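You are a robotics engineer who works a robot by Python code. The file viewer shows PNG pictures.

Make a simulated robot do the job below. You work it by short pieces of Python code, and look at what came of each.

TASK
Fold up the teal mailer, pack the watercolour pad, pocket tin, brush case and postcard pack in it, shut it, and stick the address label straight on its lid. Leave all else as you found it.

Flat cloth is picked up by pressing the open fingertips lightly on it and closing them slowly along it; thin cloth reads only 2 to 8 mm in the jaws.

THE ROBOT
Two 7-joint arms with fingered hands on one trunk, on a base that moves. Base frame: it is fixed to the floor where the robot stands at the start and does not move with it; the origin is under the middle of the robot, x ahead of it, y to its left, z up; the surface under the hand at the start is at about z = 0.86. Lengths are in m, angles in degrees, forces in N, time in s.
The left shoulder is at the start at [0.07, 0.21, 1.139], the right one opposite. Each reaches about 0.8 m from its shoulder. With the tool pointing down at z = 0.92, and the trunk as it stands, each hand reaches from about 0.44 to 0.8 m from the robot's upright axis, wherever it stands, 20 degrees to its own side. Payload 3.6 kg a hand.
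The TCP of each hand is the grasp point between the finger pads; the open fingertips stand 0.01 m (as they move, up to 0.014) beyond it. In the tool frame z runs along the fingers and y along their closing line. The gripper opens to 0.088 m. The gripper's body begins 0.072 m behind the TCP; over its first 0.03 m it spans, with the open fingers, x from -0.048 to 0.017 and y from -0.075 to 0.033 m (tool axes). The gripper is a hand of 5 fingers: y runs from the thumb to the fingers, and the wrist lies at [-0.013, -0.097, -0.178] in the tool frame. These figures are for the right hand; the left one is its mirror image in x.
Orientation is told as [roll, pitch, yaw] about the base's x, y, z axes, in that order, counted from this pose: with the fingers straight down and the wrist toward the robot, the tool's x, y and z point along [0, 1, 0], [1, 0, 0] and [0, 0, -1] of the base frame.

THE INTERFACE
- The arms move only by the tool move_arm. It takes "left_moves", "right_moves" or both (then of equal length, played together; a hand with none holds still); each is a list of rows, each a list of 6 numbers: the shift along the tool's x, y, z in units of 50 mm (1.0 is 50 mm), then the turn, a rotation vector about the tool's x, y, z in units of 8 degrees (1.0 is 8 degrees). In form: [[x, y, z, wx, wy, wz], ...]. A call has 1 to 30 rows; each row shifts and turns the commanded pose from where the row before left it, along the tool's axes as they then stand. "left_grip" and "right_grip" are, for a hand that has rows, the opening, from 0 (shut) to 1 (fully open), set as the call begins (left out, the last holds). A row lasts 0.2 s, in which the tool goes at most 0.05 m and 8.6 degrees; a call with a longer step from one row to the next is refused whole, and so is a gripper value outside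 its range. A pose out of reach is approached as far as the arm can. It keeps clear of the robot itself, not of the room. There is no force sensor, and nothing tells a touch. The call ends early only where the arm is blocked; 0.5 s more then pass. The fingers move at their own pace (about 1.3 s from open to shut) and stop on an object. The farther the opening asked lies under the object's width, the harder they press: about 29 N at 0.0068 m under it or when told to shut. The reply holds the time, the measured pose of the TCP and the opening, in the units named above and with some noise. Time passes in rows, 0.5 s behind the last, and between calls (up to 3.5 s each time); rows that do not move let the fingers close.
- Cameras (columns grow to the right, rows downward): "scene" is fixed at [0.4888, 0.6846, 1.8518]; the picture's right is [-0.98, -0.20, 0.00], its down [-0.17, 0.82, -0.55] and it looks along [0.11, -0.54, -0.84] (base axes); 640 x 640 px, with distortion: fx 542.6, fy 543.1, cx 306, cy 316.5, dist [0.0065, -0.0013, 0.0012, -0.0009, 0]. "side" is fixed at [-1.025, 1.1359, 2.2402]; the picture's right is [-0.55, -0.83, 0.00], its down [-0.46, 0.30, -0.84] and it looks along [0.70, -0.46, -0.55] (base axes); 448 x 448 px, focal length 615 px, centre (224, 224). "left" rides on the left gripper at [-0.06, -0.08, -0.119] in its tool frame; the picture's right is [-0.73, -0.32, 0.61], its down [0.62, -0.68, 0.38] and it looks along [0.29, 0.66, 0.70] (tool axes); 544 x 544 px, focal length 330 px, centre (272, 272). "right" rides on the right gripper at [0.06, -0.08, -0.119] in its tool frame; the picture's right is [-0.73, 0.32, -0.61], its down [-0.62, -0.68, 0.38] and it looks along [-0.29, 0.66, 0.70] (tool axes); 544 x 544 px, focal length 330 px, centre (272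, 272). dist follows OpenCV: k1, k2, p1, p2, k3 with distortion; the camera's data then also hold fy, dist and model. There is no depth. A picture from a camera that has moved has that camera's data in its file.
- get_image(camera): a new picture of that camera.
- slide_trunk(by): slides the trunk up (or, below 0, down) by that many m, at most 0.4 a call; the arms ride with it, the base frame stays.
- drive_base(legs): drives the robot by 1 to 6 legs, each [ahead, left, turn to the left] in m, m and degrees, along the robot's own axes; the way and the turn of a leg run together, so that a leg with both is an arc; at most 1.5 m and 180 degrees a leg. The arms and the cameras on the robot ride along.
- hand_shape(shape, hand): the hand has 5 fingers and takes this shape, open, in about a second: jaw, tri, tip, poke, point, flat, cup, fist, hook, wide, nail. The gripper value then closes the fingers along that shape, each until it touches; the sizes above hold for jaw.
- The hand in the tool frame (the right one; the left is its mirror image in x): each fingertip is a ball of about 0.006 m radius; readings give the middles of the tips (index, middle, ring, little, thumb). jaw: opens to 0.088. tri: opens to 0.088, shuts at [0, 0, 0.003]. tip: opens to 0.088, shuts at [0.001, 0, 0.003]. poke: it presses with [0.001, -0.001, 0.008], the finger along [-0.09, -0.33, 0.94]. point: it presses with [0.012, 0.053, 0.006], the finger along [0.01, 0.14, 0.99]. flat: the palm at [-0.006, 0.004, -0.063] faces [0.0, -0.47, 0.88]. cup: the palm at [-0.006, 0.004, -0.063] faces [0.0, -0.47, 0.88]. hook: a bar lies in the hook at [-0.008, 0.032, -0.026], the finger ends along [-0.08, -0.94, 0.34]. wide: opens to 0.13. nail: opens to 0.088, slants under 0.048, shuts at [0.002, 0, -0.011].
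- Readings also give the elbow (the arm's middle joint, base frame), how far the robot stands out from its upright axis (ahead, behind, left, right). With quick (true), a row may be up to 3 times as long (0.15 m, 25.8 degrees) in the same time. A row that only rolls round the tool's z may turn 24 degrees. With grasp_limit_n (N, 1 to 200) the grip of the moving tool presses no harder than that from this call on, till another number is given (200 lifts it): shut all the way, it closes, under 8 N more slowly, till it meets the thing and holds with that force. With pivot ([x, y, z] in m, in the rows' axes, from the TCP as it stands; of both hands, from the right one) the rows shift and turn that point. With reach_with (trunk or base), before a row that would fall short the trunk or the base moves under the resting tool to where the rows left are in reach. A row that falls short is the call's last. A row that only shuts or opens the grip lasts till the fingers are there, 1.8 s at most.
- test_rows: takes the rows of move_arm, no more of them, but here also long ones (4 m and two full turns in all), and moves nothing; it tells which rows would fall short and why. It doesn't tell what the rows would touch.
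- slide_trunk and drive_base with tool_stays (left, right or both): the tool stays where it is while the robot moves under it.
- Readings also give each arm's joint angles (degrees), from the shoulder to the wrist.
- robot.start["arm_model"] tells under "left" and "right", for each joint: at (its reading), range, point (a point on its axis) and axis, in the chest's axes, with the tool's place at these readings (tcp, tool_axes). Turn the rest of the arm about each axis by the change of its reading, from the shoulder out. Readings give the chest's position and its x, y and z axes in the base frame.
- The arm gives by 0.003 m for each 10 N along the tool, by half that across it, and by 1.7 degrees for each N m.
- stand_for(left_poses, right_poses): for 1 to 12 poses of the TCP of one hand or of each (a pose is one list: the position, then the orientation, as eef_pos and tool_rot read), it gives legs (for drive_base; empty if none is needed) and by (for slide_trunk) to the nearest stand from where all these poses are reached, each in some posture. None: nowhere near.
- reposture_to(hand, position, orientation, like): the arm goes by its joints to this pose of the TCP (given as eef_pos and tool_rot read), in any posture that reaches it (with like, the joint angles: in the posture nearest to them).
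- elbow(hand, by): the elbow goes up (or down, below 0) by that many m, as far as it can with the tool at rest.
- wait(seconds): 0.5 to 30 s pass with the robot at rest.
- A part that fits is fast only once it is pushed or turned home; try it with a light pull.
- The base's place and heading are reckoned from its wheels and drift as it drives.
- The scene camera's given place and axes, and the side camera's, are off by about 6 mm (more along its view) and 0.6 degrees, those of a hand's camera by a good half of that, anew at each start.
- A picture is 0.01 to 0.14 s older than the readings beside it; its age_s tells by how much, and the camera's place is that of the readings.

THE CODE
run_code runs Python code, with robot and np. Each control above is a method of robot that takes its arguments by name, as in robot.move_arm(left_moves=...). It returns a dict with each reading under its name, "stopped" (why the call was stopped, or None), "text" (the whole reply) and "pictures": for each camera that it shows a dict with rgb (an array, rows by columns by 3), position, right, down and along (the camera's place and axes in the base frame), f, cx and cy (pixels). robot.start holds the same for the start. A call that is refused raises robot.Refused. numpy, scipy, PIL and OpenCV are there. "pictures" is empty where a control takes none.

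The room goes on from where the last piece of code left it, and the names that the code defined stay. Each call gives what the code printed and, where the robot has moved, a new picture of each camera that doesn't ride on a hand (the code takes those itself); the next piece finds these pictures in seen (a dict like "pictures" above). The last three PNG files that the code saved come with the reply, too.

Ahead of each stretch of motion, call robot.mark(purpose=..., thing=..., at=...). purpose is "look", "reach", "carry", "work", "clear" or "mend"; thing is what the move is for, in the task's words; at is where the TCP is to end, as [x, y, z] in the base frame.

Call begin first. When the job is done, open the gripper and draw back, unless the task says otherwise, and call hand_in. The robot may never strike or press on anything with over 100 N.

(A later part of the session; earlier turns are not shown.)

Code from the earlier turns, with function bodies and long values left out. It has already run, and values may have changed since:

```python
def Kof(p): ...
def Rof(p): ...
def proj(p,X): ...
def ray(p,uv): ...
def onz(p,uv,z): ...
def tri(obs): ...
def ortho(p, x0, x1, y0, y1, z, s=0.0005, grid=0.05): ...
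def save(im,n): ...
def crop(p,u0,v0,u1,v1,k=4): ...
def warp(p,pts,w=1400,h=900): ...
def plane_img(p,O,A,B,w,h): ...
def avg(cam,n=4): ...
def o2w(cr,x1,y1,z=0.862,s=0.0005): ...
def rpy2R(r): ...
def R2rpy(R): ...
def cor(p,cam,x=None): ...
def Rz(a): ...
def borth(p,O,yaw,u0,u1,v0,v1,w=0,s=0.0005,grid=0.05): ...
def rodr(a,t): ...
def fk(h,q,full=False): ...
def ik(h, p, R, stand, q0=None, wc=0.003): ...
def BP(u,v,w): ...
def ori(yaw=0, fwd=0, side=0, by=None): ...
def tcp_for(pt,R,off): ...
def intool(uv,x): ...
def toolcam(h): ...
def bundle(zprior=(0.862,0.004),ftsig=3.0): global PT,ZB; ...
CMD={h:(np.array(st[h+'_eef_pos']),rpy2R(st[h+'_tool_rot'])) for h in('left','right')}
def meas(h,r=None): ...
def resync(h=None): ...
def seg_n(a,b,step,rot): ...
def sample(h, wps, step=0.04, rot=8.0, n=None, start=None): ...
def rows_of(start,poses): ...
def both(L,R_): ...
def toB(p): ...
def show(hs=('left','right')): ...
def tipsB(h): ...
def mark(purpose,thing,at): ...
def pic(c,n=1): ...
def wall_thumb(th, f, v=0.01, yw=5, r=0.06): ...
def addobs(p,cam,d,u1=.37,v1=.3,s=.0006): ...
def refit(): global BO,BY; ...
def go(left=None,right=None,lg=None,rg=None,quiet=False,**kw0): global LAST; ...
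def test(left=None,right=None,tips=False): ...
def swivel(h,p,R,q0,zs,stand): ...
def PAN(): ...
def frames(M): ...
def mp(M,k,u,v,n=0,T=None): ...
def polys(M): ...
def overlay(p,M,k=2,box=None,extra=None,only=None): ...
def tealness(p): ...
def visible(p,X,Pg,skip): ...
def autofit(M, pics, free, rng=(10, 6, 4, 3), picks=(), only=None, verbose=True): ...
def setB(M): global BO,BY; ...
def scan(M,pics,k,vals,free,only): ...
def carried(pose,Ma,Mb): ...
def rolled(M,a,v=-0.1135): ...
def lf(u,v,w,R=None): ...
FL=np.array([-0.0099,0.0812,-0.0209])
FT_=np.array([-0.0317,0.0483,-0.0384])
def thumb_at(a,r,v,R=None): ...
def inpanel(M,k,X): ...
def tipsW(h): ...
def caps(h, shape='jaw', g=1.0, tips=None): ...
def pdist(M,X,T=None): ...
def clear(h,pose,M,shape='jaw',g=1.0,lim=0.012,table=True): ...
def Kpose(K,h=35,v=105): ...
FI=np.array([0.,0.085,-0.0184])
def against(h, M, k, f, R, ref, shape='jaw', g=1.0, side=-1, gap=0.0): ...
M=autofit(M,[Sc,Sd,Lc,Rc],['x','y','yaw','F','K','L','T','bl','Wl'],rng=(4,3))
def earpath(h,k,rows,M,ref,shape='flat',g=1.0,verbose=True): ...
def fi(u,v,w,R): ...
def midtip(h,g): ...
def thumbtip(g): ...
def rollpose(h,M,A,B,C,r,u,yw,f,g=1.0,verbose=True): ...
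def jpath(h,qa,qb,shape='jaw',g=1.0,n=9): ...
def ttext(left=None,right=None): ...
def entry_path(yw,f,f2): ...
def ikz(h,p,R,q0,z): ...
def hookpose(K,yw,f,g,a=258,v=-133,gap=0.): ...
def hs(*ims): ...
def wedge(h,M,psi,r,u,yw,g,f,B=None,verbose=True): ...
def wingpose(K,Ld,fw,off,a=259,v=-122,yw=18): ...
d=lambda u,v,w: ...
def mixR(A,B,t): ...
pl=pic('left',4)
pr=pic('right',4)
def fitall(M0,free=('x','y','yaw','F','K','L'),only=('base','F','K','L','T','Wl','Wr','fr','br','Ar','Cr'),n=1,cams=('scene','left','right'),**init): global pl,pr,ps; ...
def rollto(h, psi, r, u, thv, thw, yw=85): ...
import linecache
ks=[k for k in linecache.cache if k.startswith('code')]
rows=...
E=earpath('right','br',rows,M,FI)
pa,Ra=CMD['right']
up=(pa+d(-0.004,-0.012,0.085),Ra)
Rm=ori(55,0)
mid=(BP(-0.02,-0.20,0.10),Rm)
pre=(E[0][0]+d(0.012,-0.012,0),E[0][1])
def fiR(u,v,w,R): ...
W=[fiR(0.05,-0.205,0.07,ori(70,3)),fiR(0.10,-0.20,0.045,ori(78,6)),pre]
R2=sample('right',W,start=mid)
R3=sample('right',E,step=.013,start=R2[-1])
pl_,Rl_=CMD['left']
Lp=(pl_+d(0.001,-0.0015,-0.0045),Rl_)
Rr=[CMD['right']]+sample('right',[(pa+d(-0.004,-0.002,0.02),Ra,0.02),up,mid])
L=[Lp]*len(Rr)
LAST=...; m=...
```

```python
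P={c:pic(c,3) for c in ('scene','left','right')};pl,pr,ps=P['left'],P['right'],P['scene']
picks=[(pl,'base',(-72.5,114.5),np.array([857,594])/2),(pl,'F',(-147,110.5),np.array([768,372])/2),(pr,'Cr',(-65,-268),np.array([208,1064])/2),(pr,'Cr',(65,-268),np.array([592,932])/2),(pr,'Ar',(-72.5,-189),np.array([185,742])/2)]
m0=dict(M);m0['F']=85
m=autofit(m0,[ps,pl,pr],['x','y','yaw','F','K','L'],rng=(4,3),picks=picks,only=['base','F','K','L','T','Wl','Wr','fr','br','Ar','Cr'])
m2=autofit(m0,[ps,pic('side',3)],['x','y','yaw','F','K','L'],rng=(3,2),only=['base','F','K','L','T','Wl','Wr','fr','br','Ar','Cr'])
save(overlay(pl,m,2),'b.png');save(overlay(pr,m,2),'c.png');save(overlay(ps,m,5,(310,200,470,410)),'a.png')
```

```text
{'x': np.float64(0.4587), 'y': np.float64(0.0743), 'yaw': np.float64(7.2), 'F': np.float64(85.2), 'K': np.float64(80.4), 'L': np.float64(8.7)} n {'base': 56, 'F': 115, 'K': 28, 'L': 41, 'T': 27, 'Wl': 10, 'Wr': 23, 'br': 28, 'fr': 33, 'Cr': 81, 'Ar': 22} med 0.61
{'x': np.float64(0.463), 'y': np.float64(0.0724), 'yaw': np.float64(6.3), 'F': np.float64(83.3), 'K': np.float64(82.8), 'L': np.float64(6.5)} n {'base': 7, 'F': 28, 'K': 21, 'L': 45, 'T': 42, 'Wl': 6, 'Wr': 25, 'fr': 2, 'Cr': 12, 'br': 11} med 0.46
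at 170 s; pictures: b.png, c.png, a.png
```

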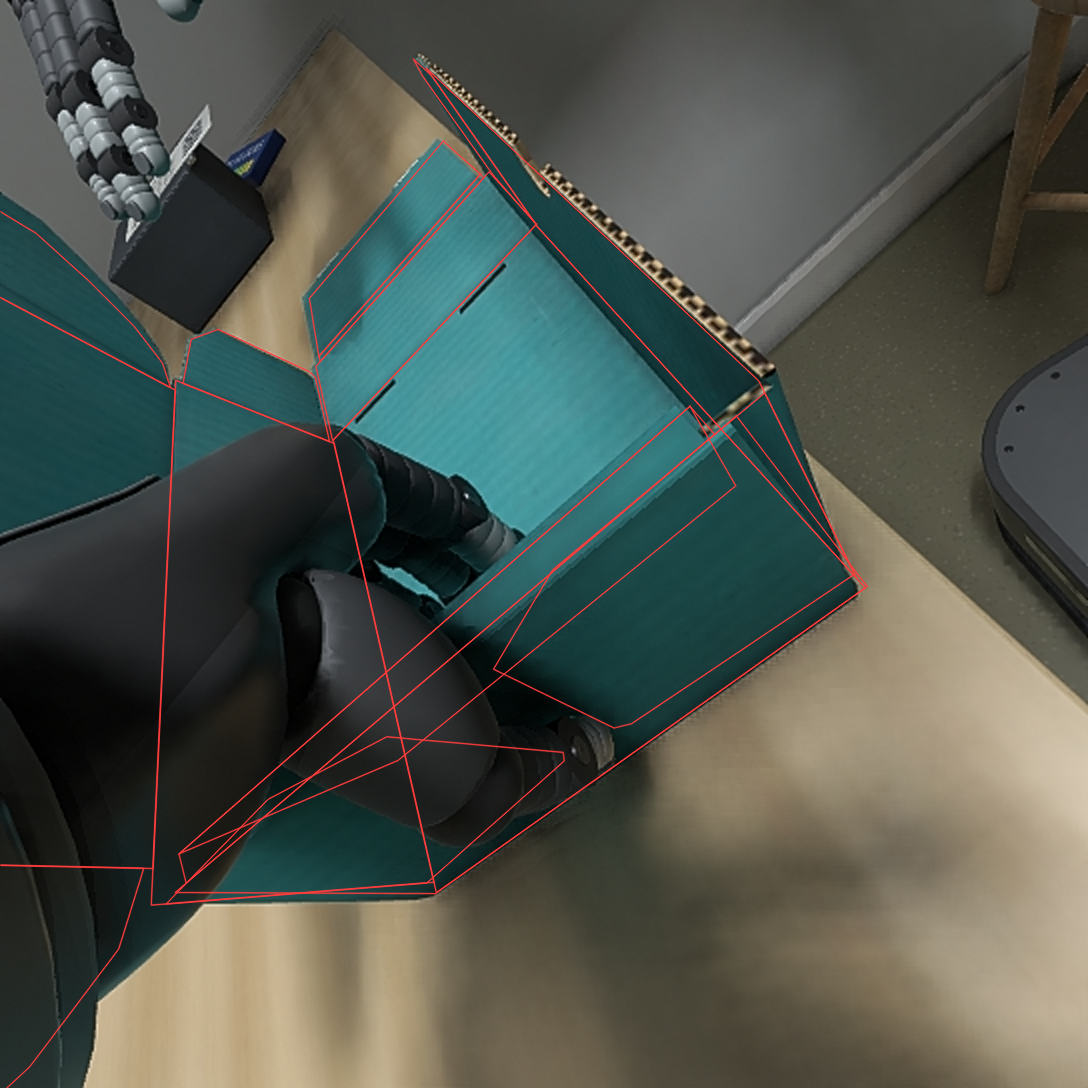

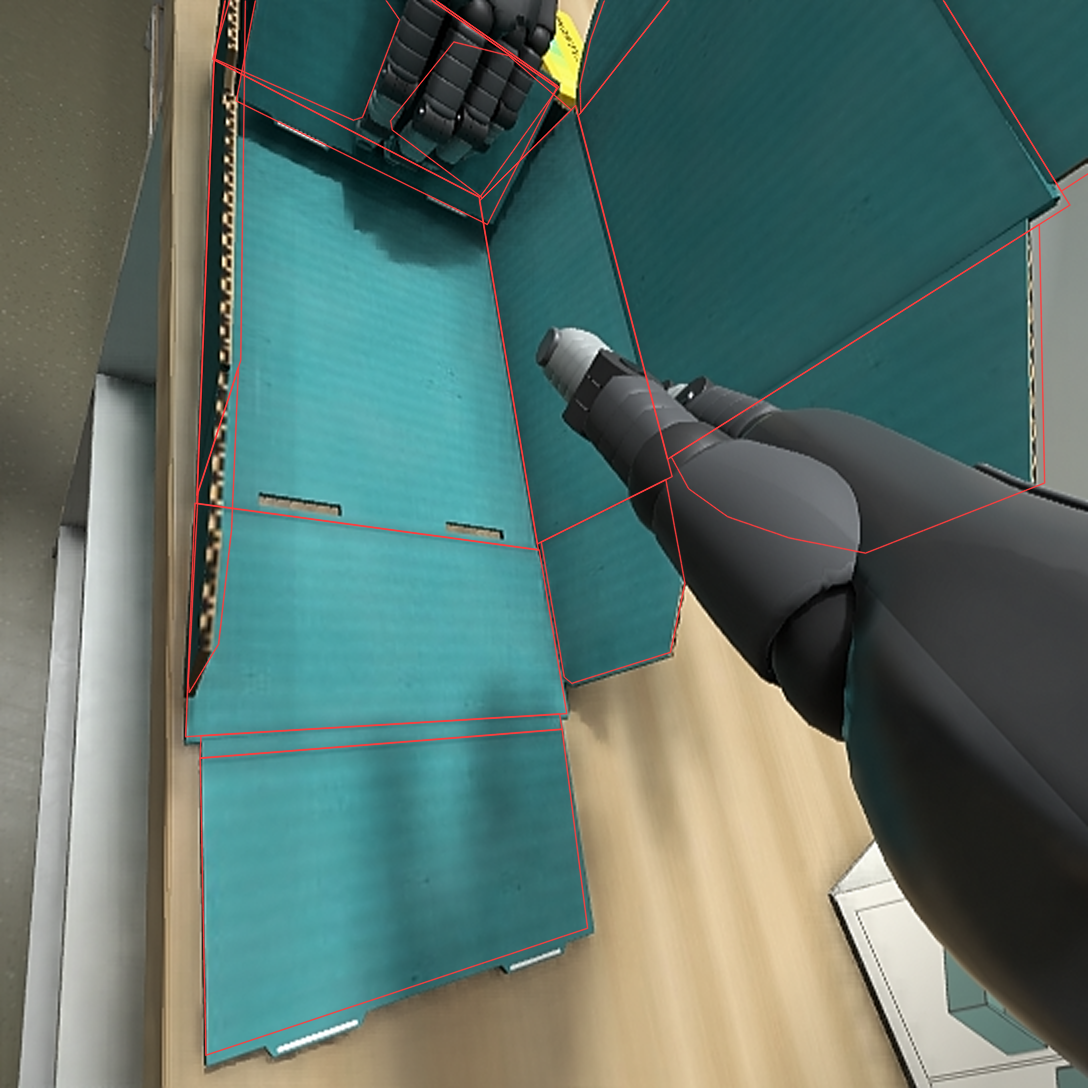

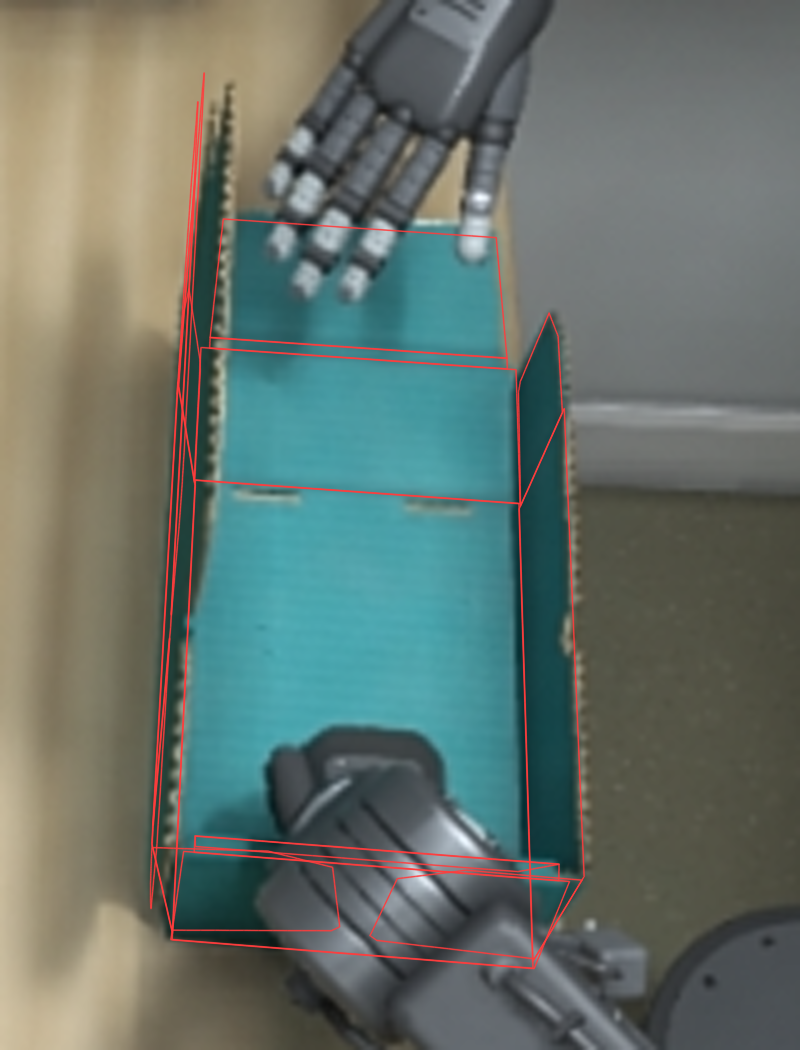

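```python
M.update(m); M['x']=0.4595; setB(M)
rows=[(0,0,38,50,ori(80,6)),(25,0,34,50,ori(80,4)),(50,0,30,48,ori(80,2)),(75,0,26,48,ori(77,0)),(100,0,24,52,ori(71,0)),(122,0,24,55,ori(64,0)),(142,0,24,55,ori(58,0))]
E=earpath('right','br',rows,M,FI,verbose=False)
pre=(E[0][0]+d(0.010,-0.012,0),E[0][1])
W=[fiR(0.05,-0.205,0.07,ori(70,3)),fiR(0.10,-0.205,0.045,ori(78,6)),pre]
R2=sample('right',W)
print([clear('right',pz,M,'flat',lim=0.008) for pz in R2])
R3=sample('right',E[:3],step=.013,start=R2[-1]); R4=sample('right',E[3:],step=.013,start=R3[-1])
if test(None,R2+R3+R4):
    mark('work','teal mailer ear',R4[-1][0])
    go(None,R2+R3,quiet=True); show()
    P={c:pic(c,1) for c in ('scene','left','right')};pl,pr,ps=P['left'],P['right'],P['scene']
    m0=dict(M);m0['br']=50
    m=autofit(m0,[ps,pl,pr],['x','y','yaw','F','K','L','br'],rng=(6,4,3),only=['base','F','K','L','T','Wl','Wr','fr','br','Ar','Cr'])
    save(overlay(pl,m,2),'b.png');save(overlay(pr,m,2),'c.png')
```

```text
['', '', '', '', '', '']
left B [ -7.2 101.6  29.1] err mm [-0.3  0.3  2.4] deg [-0.1 -0.   0. ] w 0.0284 q [30, 50, -42, 105, 82, -69, -49]
right B [  32.9 -232.8   11.9] err mm [-0.9  0.8 -0.3] deg [ 0.2 -0.3  0. ] w 0.081 q [77, 43, -106, 80, 127, -44, -74]
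t 173.2 chest [0.0028, 0.0004, 1.2387] stopped None
{'x': np.float64(0.4608), 'y': np.float64(0.0747), 'yaw': np.float64(7.2), 'F': np.float64(83.8), 'K': np.float64(81.8), 'L': np.float64(6.6), 'br': np.float64(51.7)} n {'base': 22, 'F': 70, 'K': 29, 'L': 28, 'T': 19, 'Wl': 8, 'Wr': 18, 'br': 27, 'fr': 19, 'Ar': 11, 'Cr': 66} med 0.49
at 173 s; pictures: scene, side, b.png, c.png
```

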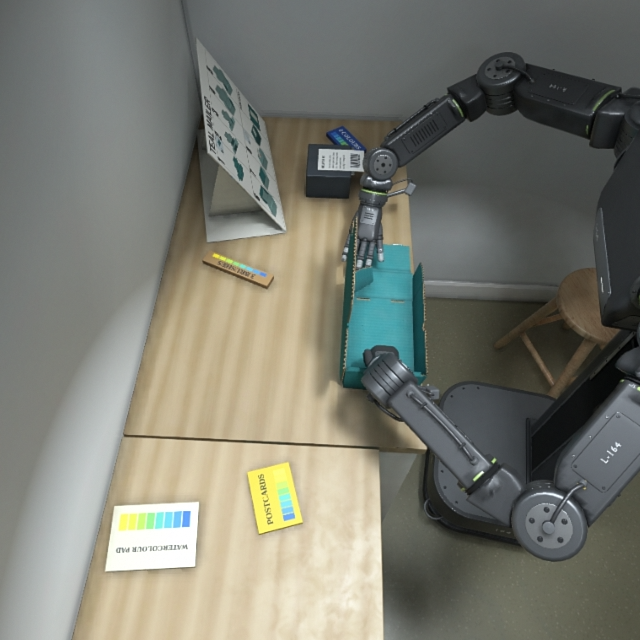

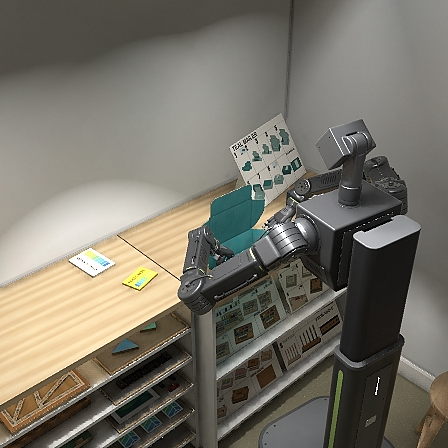

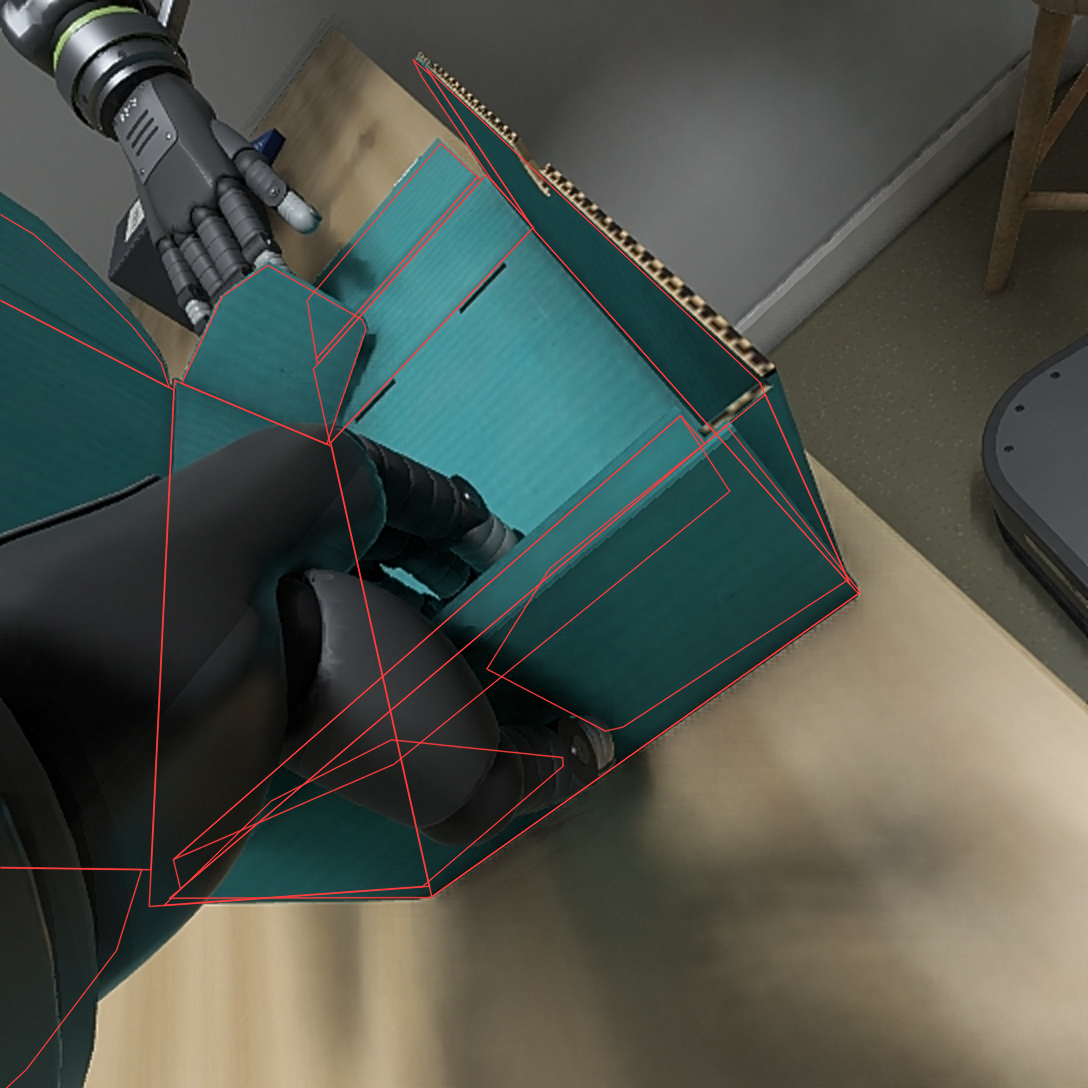

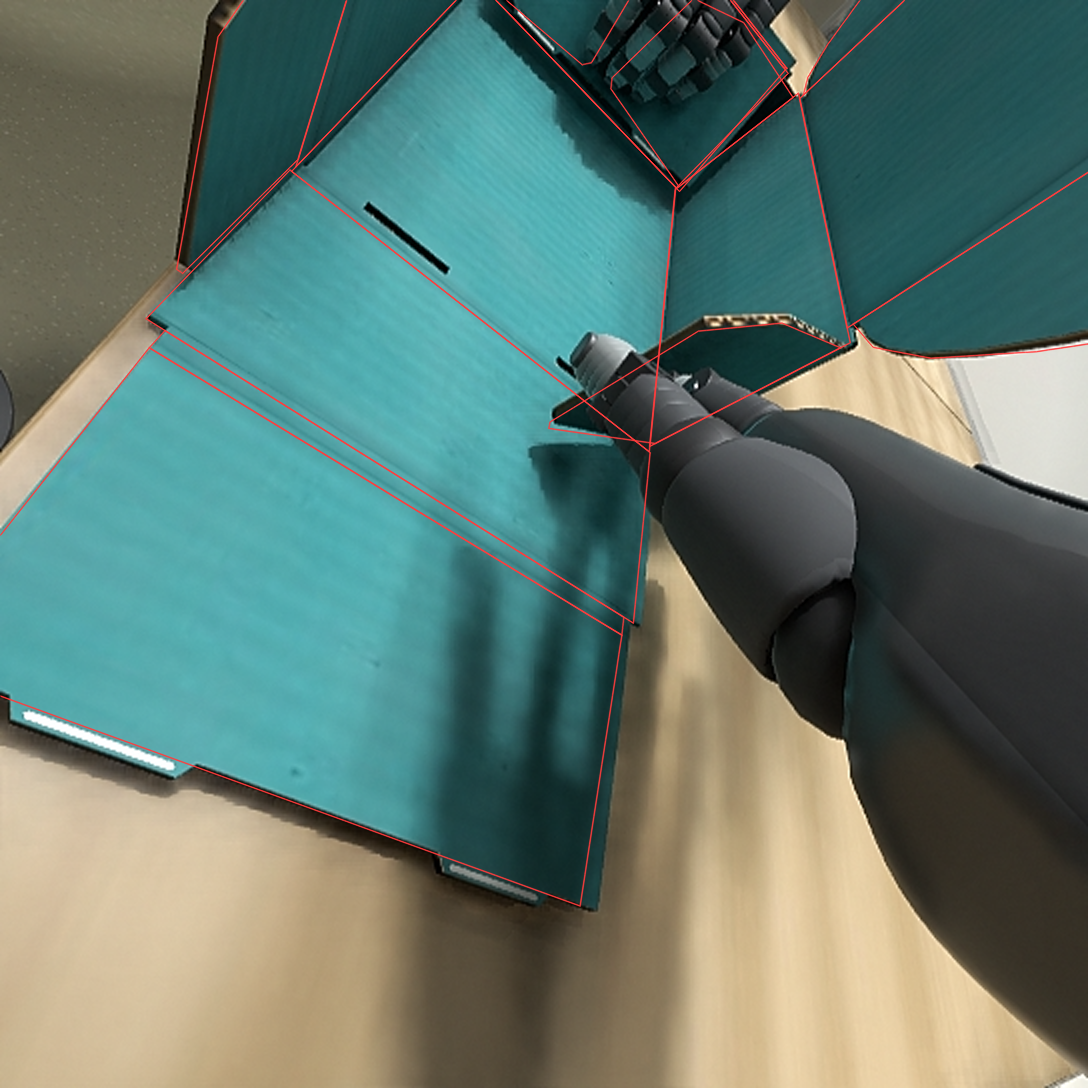

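```python
W=[fiR(0.010,-0.085,0.034,ori(60,0)),fiR(-0.012,-0.108,0.055,ori(66,4)),fiR(-0.010,-0.112,0.098,ori(74,10))]
R5=sample('right',W,step=0.025,start=R4[-1])
m0=dict(M);m0['br']=74
print([clear('right',pz,m0,'flat',lim=0.006) for pz in R5])
if test(None,R4+R5):
    go(None,R4+R5,quiet=True); show()
    P={c:pic(c,2) for c in ('scene','left','right')};pl,pr,ps=P['left'],P['right'],P['scene']
    m0=dict(m);m0['br']=74
    m=autofit(m0,[ps,pl,pr],['x','y','yaw','F','K','L','br'],rng=(6,4,3),only=['base','F','K','L','T','Wl','Wr','fr','br','Ar','Cr'])
    save(overlay(pl,m,2),'b.png');save(overlay(pr,m,2),'c.png')
```

```text
['br:ring -6', 'br:ring -2', 'br:ring 5', '']
left B [ -7.2 101.6  29. ] err mm [-0.3  0.3  2.3] deg [-0.1 -0.   0. ] w 0.0284 q [31, 50, -42, 105, 83, -69, -48]
right B [ -32.6 -187.    64.6] err mm [-0.4  2.3 -0.5] deg [-0.1 -0.1  0. ] w 0.0 q [84, 55, -110, 107, 119, -29, -55]
t 176.1 chest [0.0009, -0.0013, 1.2353] stopped None
{'x': np.float64(0.4592), 'y': np.float64(0.0746), 'yaw': np.float64(7.3), 'F': np.float64(84.9), 'K': np.float64(81.2), 'L': np.float64(8.2), 'br': np.float64(67.1)} n {'base': 53, 'F': 126, 'K': 30, 'L': 39, 'T': 28, 'Wl': 17, 'Wr': 16, 'fr': 30, 'Ar': 27, 'Cr': 52, 'br': 19} med 0.49
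at 176 s; pictures: scene, side, b.png, c.png
```

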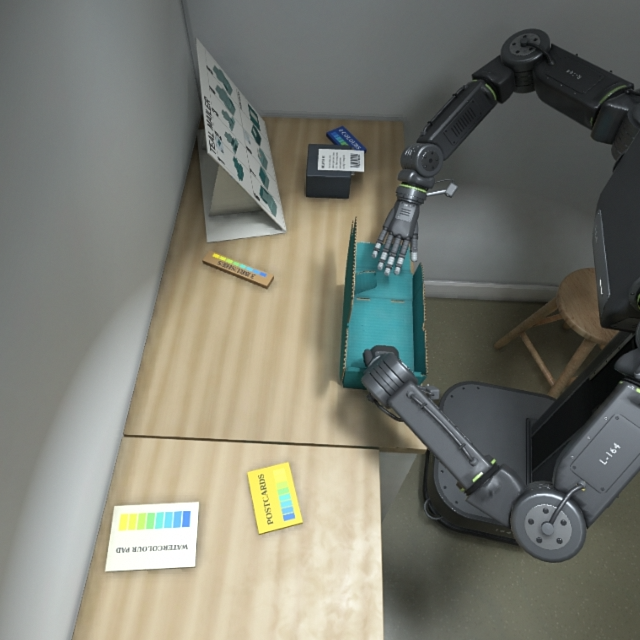

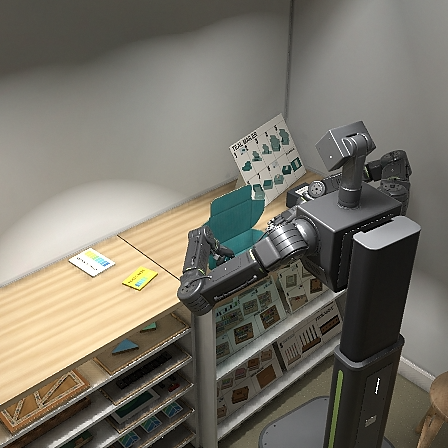

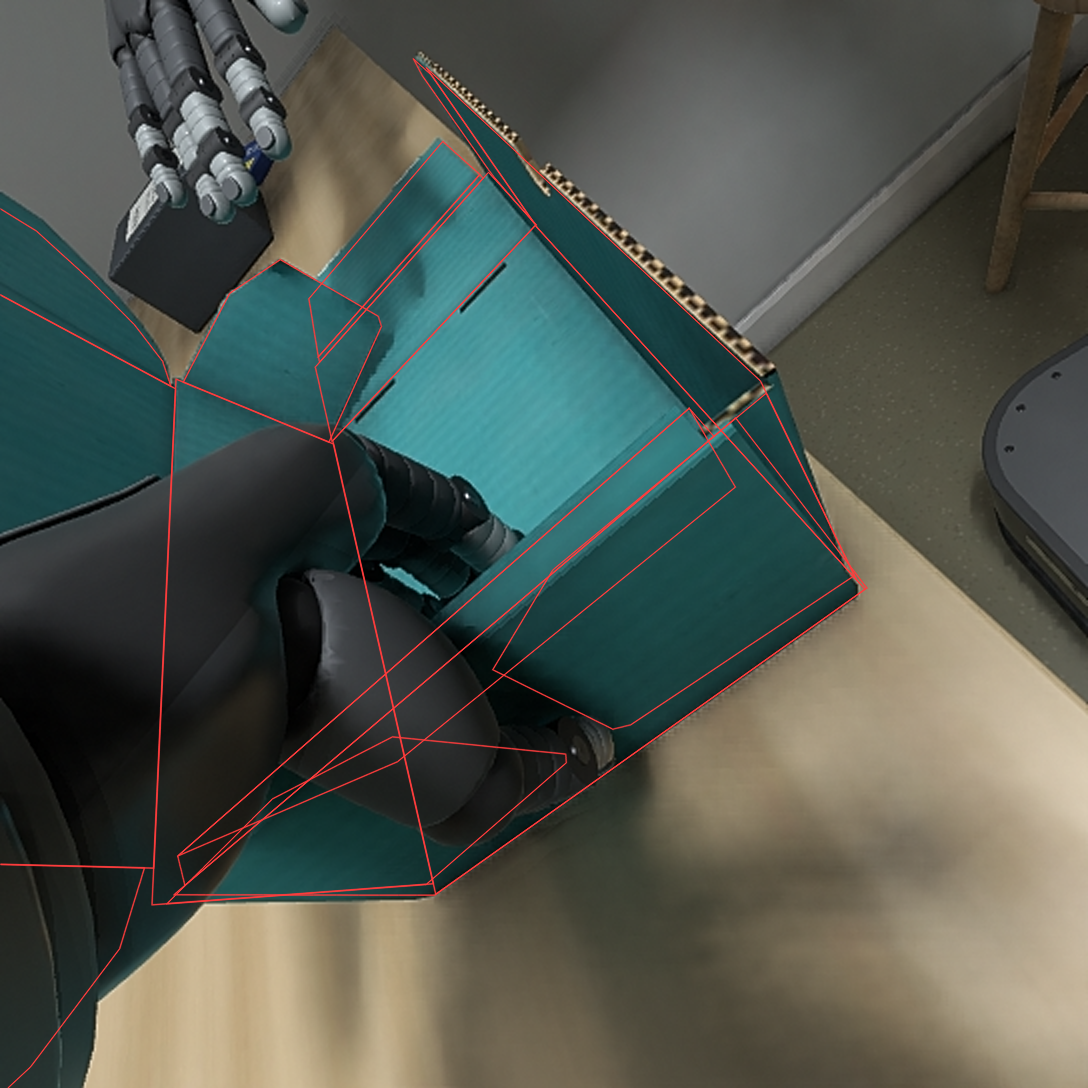

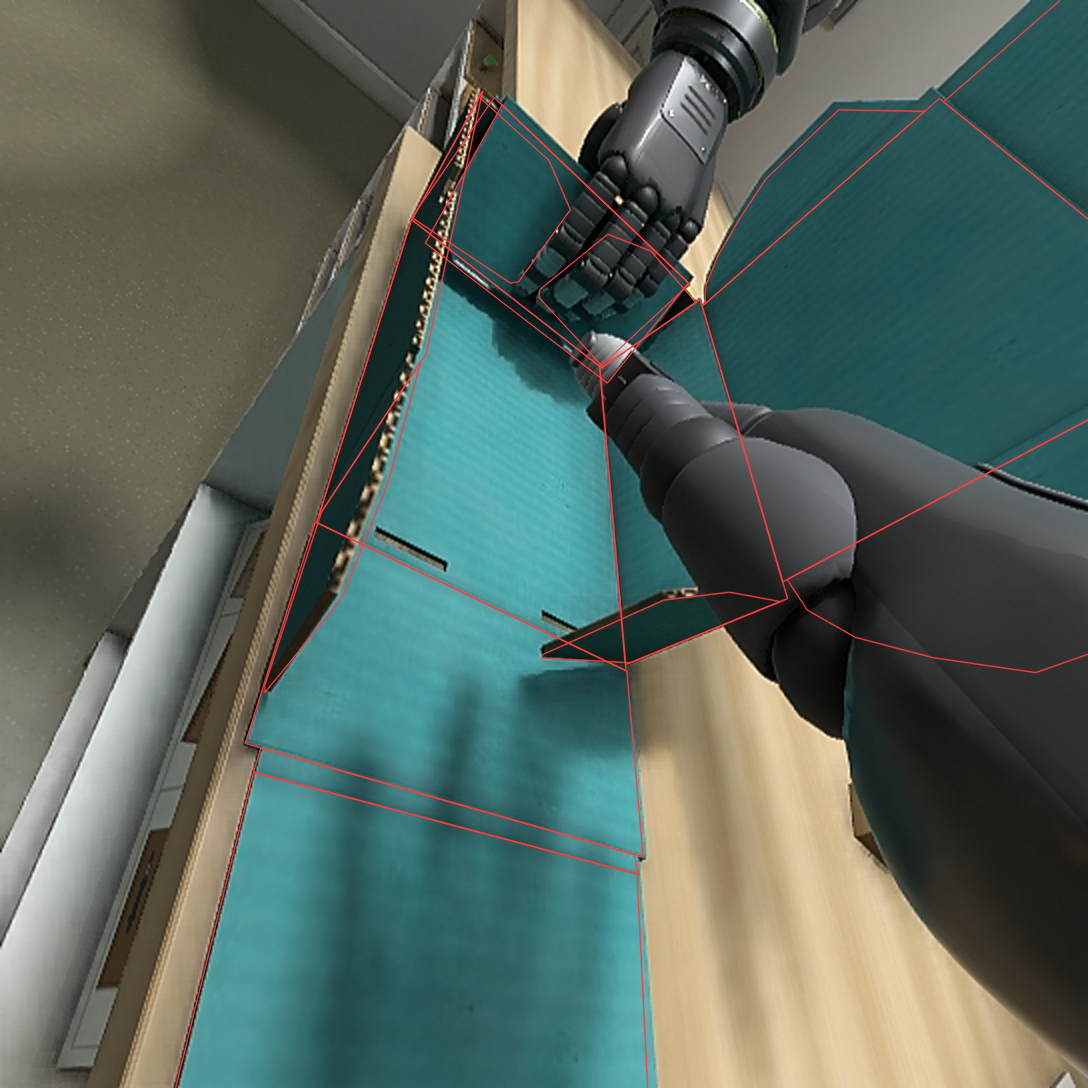

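```python
M.update(m); setB(M)
print(np.round(np.array(LAST['right_fingertips'])*1000,1), LAST['right_shape'])
Et=mp(M,'br',141,-154); print('ear top',toB(Et)*1000)
refm=np.array([-.009,.0892,-.0158])*0.72+np.array([-.011,.014,-.069])*0.28
def press_on(k,R,ref,X,h='right',shape='flat',g=1.0,MM=None):
    MM=MM or M
    N,Xc,r=caps(h,shape,g);p=tcp_for(X,R,ref)
    for dz in np.arange(0.05,-0.02,-0.0003):
        D=pdist(MM,Xc@R.T+p+[0,0,dz])[k]-r
        if D.min()<=0: break
    print({n:round(D[N==n].min()*1000,1) for n in set(N) if D[N==n].min()<0.01})
    return (p+[0,0,dz],R)
for yw,f,sd,du in [(70,24,0,0.002),(62,24,0,0.0),(70,24,0,-0.006),(62,24,-8,-0.004),(62,24,8,-0.004)]:
    R=ori(yw,f,sd);pz=press_on('br',R,refm,Et+d(du,0,0))
    print((yw,f,sd,du),clear('right',pz,M,'flat',lim=0.012),ttext(None,sample('right',[(pz[0]+[0,0,.015],R),pz])))
```

```text
[[  8.9  78.1 -16.4]
 [ -9.5  88.7 -15.8]
 [-26.6  79.8 -16.8]
 [-46.1  64.7 -30.8]
 [ 34.4  47.9 -40.3]] flat
ear top [  42.88902641 -127.40579858   73.39667012]
{np.str_('ring'): np.float64(-0.2), np.str_('index'): np.float64(8.0), np.str_('middle'): np.float64(0.7)}
(70, 24, 0, 0.002) K:ring 11, Wr:little 8, br:ring -0 ok
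{np.str_('ring'): np.float64(-0.1), np.str_('index'): np.float64(9.3), np.str_('middle'): np.float64(0.4)}
(62, 24, 0, 0.0) Wr:ring 10, br:ring -0 ok
{np.str_('ring'): np.float64(-0.2), np.str_('middle'): np.float64(2.2)}
(70, 24, 0, -0.006) br:ring -0 ok
{np.str_('ring'): np.float64(1.0), np.str_('index'): np.float64(9.0), np.str_('middle'): np.float64(-0.0)}
(62, 24, -8, -0.004) br:middle -0 ok
{np.str_('ring'): np.float64(-0.0), np.str_('middle'): np.float64(3.8)}
(62, 24, 8, -0.004) br:ring -0 ok
at 176 s; pictures: scene, side
```

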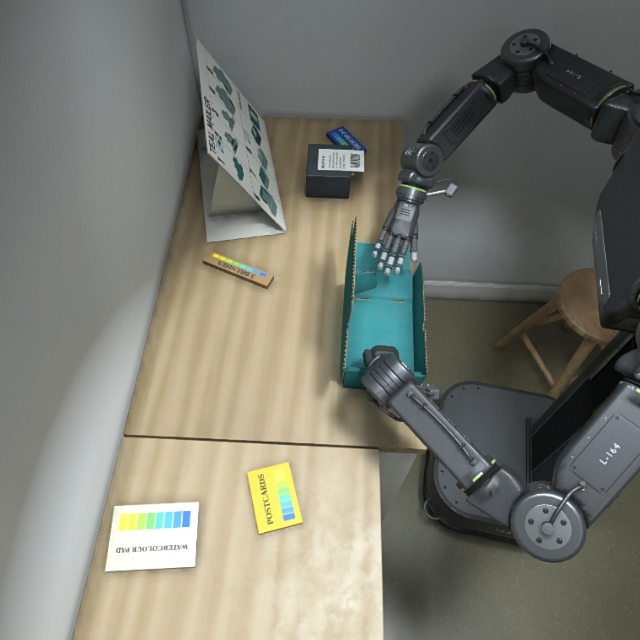

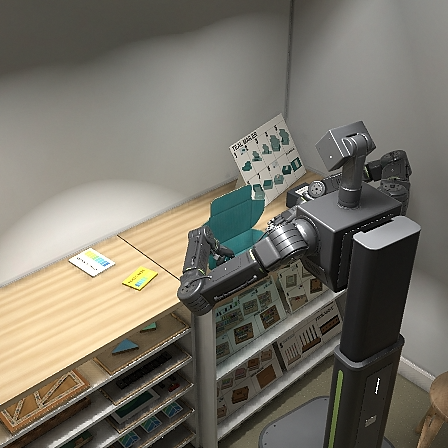

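```python
refm=np.array([-.009,.0892,-.0158])*0.60+np.array([-.011,.014,-.069])*0.40
R=ori(78,25,-4);pz=press_on('br',R,refm,Et+d(-0.003,0,0))
print(clear('right',pz,M,'flat',lim=0.015))
Rr=sample('right',[(pz[0]+d(-0.004,0,.016),R),(pz[0],R,0.012),(pz[0]+d(-0.001,0,-0.005),R,0.005)])
print([clear('right',q,M,'flat',lim=0.005) for q in Rr])
if test(None,Rr):
    mark('work','teal mailer',Rr[-1][0])
    go(None,Rr,quiet=True); show(); print(np.round(np.array(LAST['right_fingertips'])*1000,1))
    P={c:pic(c,1) for c in ('scene','left','right')};pl,pr,ps=P['left'],P['right'],P['scene']
    m=autofit(M,[ps,pl,pr],['x','y','yaw','F','K','L','br'],rng=(4,3),only=['base','F','K','L','T','Wl','Wr','fr','br','Ar','Cr'])
    save(crop(pl,0,0,450,330,2),'b.png');save(overlay(pr,m,2),'c.png')
```

```text
{np.str_('ring'): np.float64(-0.1), np.str_('middleP'): np.float64(3.0), np.str_('index'): np.float64(6.9), np.str_('indexP'): np.float64(7.1), np.str_('middle'): np.float64(0.1)}
K:ring 13, L:ring 13, Wr:little 2, br:ring -0
['', '', 'Wr:little 2', 'Wr:little 3, br:ring -1', 'br:ring -5']
left B [ -6.7 101.2  29. ] err mm [-0.3  0.3  2.3] deg [-0.1 -0.   0. ] w 0.0285 q [30, 50, -42, 105, 82, -69, -49]
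right B [  24.6 -160.8   18.3] err mm [0.6 1.9 1.1] deg [ 0.3 -0.3  0. ] w 0.0 q [59, 45, -87, 85, 141, -36, -93]
t 177.7 chest [0.0021, -0.0005, 1.2387] stopped None
[[  8.9  78.1 -16.4]
 [ -9.5  88.7 -15.8]
 [-27.5  82.9 -19.4]
 [-46.1  64.7 -30.8]
 [ 34.4  47.9 -40.3]]
{'x': np.float64(0.4606), 'y': np.float64(0.0748), 'yaw': np.float64(7.1), 'F': np.float64(83.5), 'K': np.float64(81.6), 'L': np.float64(9.5), 'br': np.float64(65.1)} n {'base': 21, 'F': 92, 'K': 32, 'L': 54, 'T': 31, 'Wl': 7, 'Wr': 21, 'fr': 24, 'Cr': 46, 'br': 15, 'Ar': 10} med 0.5
at 178 s; pictures: scene, side, b.png, c.png
```

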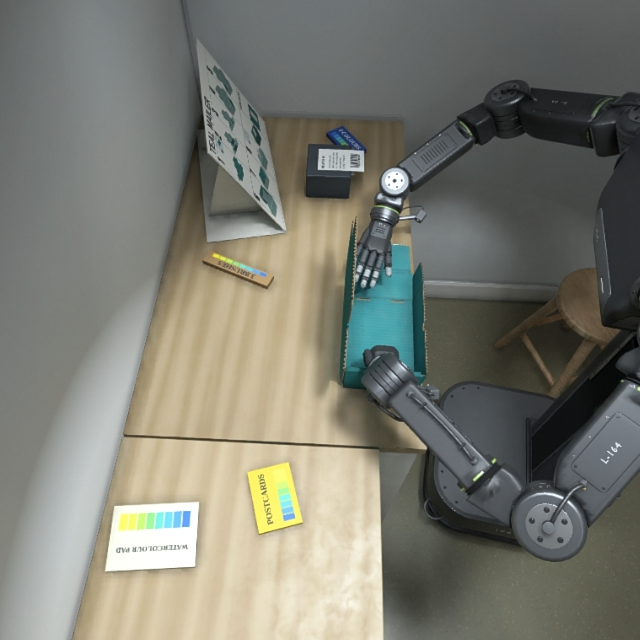

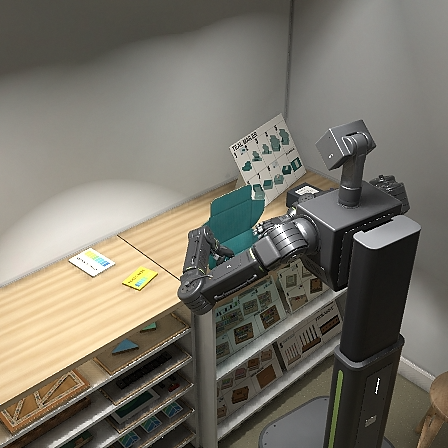

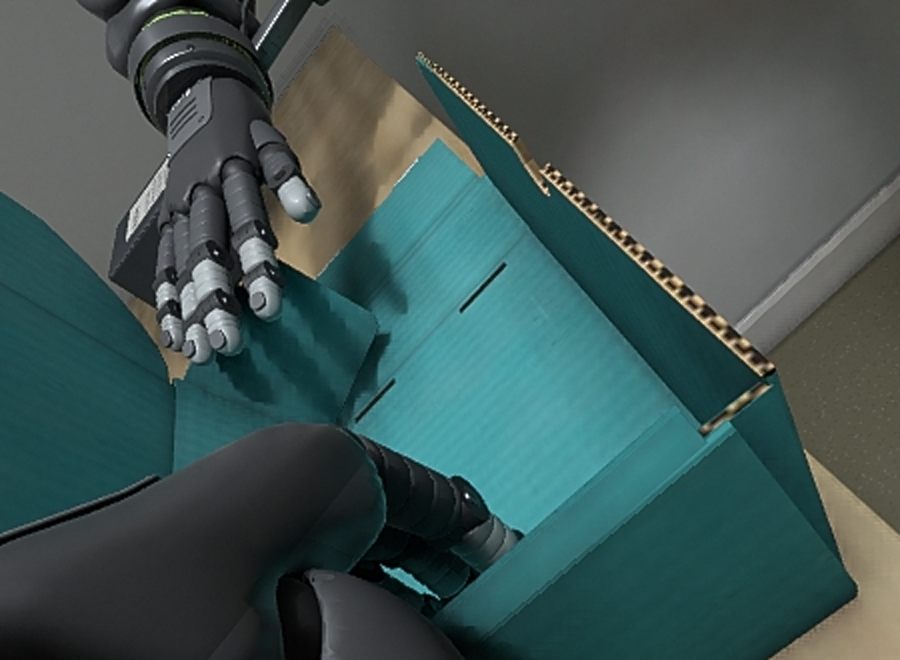

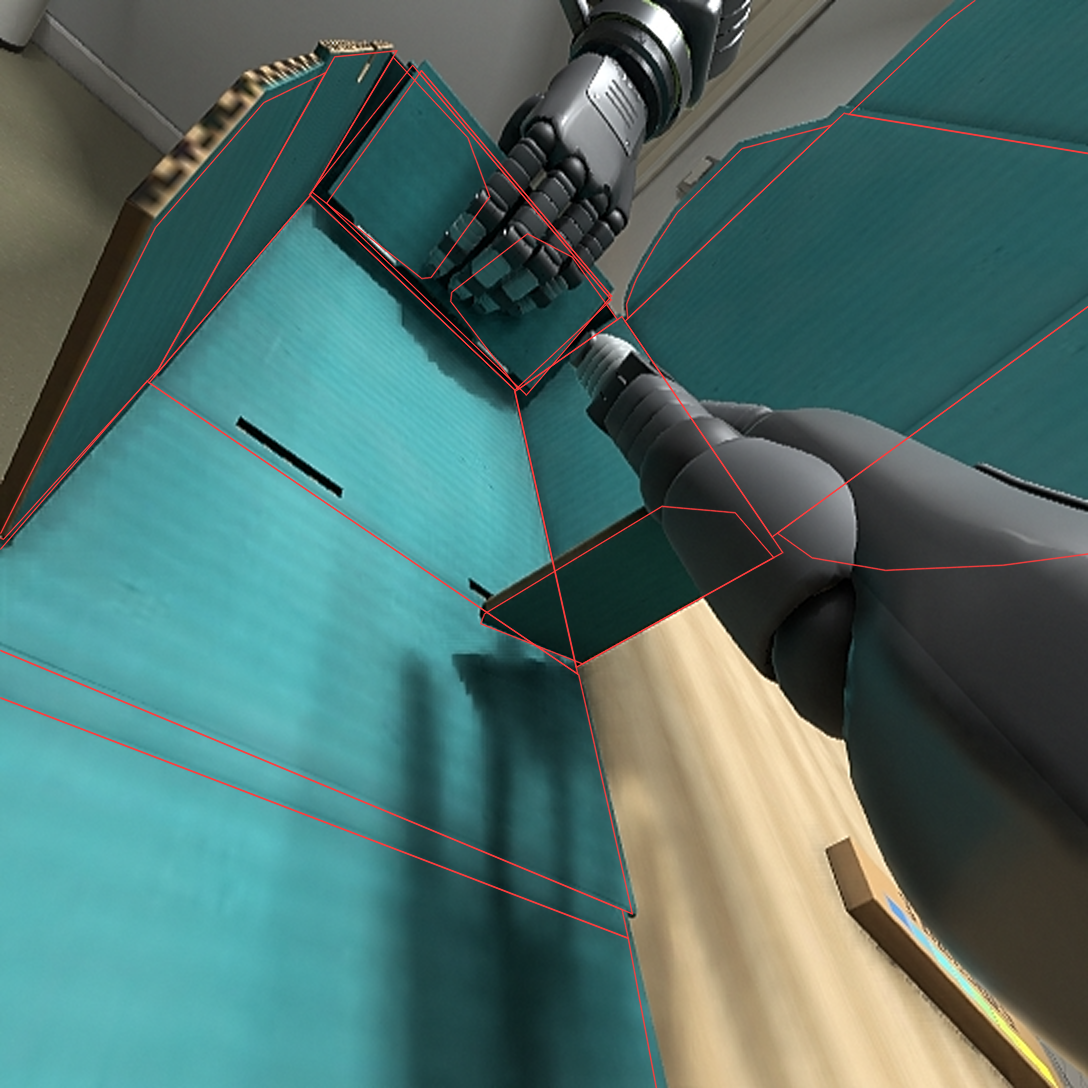

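```python
pa,Ra=CMD['right'];pl_,Rl_=CMD['left']
Rr=sample('right',[(pa+d(-0.001,0,-0.005),Ra)],n=2)
go(None,Rr,quiet=True)
Rr=sample('right',[(pa+d(-0.001,0,-0.005),Ra),(pa+d(-0.008,0,-0.008),Ra,0.002)],n=5)
Lp=(pl_+d(0,-0.001,0.003),Rl_)
L=[Lp]*len(Rr)
if test(L,Rr):
    go(L,Rr,quiet=True,grasp_limit_n=4); show(); print(np.round(np.array(LAST['right_fingertips'])*1000,1));print(np.round(tipsB('left')*1000,1))
    P={c:pic(c,1) for c in ('scene','left','right')};pl,pr,ps=P['left'],P['right'],P['scene']
    m=autofit(M,[ps,pl,pr],['x','y','yaw','F','K','L','br'],rng=(8,5,3),only=['base','F','K','L','T','Wl','Wr','fr','br','Ar','Cr'])
    save(overlay(pl,m,2),'b.png');save(overlay(pr,m,2),'c.png')
```

```text
left B [-5.  99.6 29.3] err mm [ 1.4 -0.3 -0.4] deg [-0.2  0.3 -0.1] w 0.0324 q [30, 50, -42, 105, 82, -69, -48]
right B [  17.2 -159.8   12.4] err mm [1.2 3.  3.2] deg [ 0.3 -0.3  0.1] w 0.0 q [57, 46, -87, 86, 141, -35, -94]
t 180.4 chest [0.002, -0.0003, 1.238] stopped None
[[  9.4  77.7 -17.5]
 [ -9.5  88.7 -15.8]
 [-28.5  82.9 -21.7]
 [-46.1  64.7 -30.8]
 [ 34.4  47.9 -40.3]]
[[ -9.2  74.7  25.6]
 [  4.1  74.3  25.9]
 [ 18.2  76.4  29.1]
 [ 29.9  79.3  39.5]
 [ -5.  119.   27.1]]
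{'x': np.float64(0.4599), 'y': np.float64(0.0734), 'yaw': np.float64(7.1), 'F': np.float64(84.0), 'K': np.float64(81.2), 'L': np.float64(10.0), 'br': np.float64(68.1)} n {'base': 20, 'F': 91, 'K': 29, 'L': 48, 'T': 24, 'Wr': 20, 'fr': 28, 'Cr': 46, 'br': 7, 'Wl': 5, 'Ar': 17} med 0.51
at 181 s; pictures: scene, side, b.png, c.png
```

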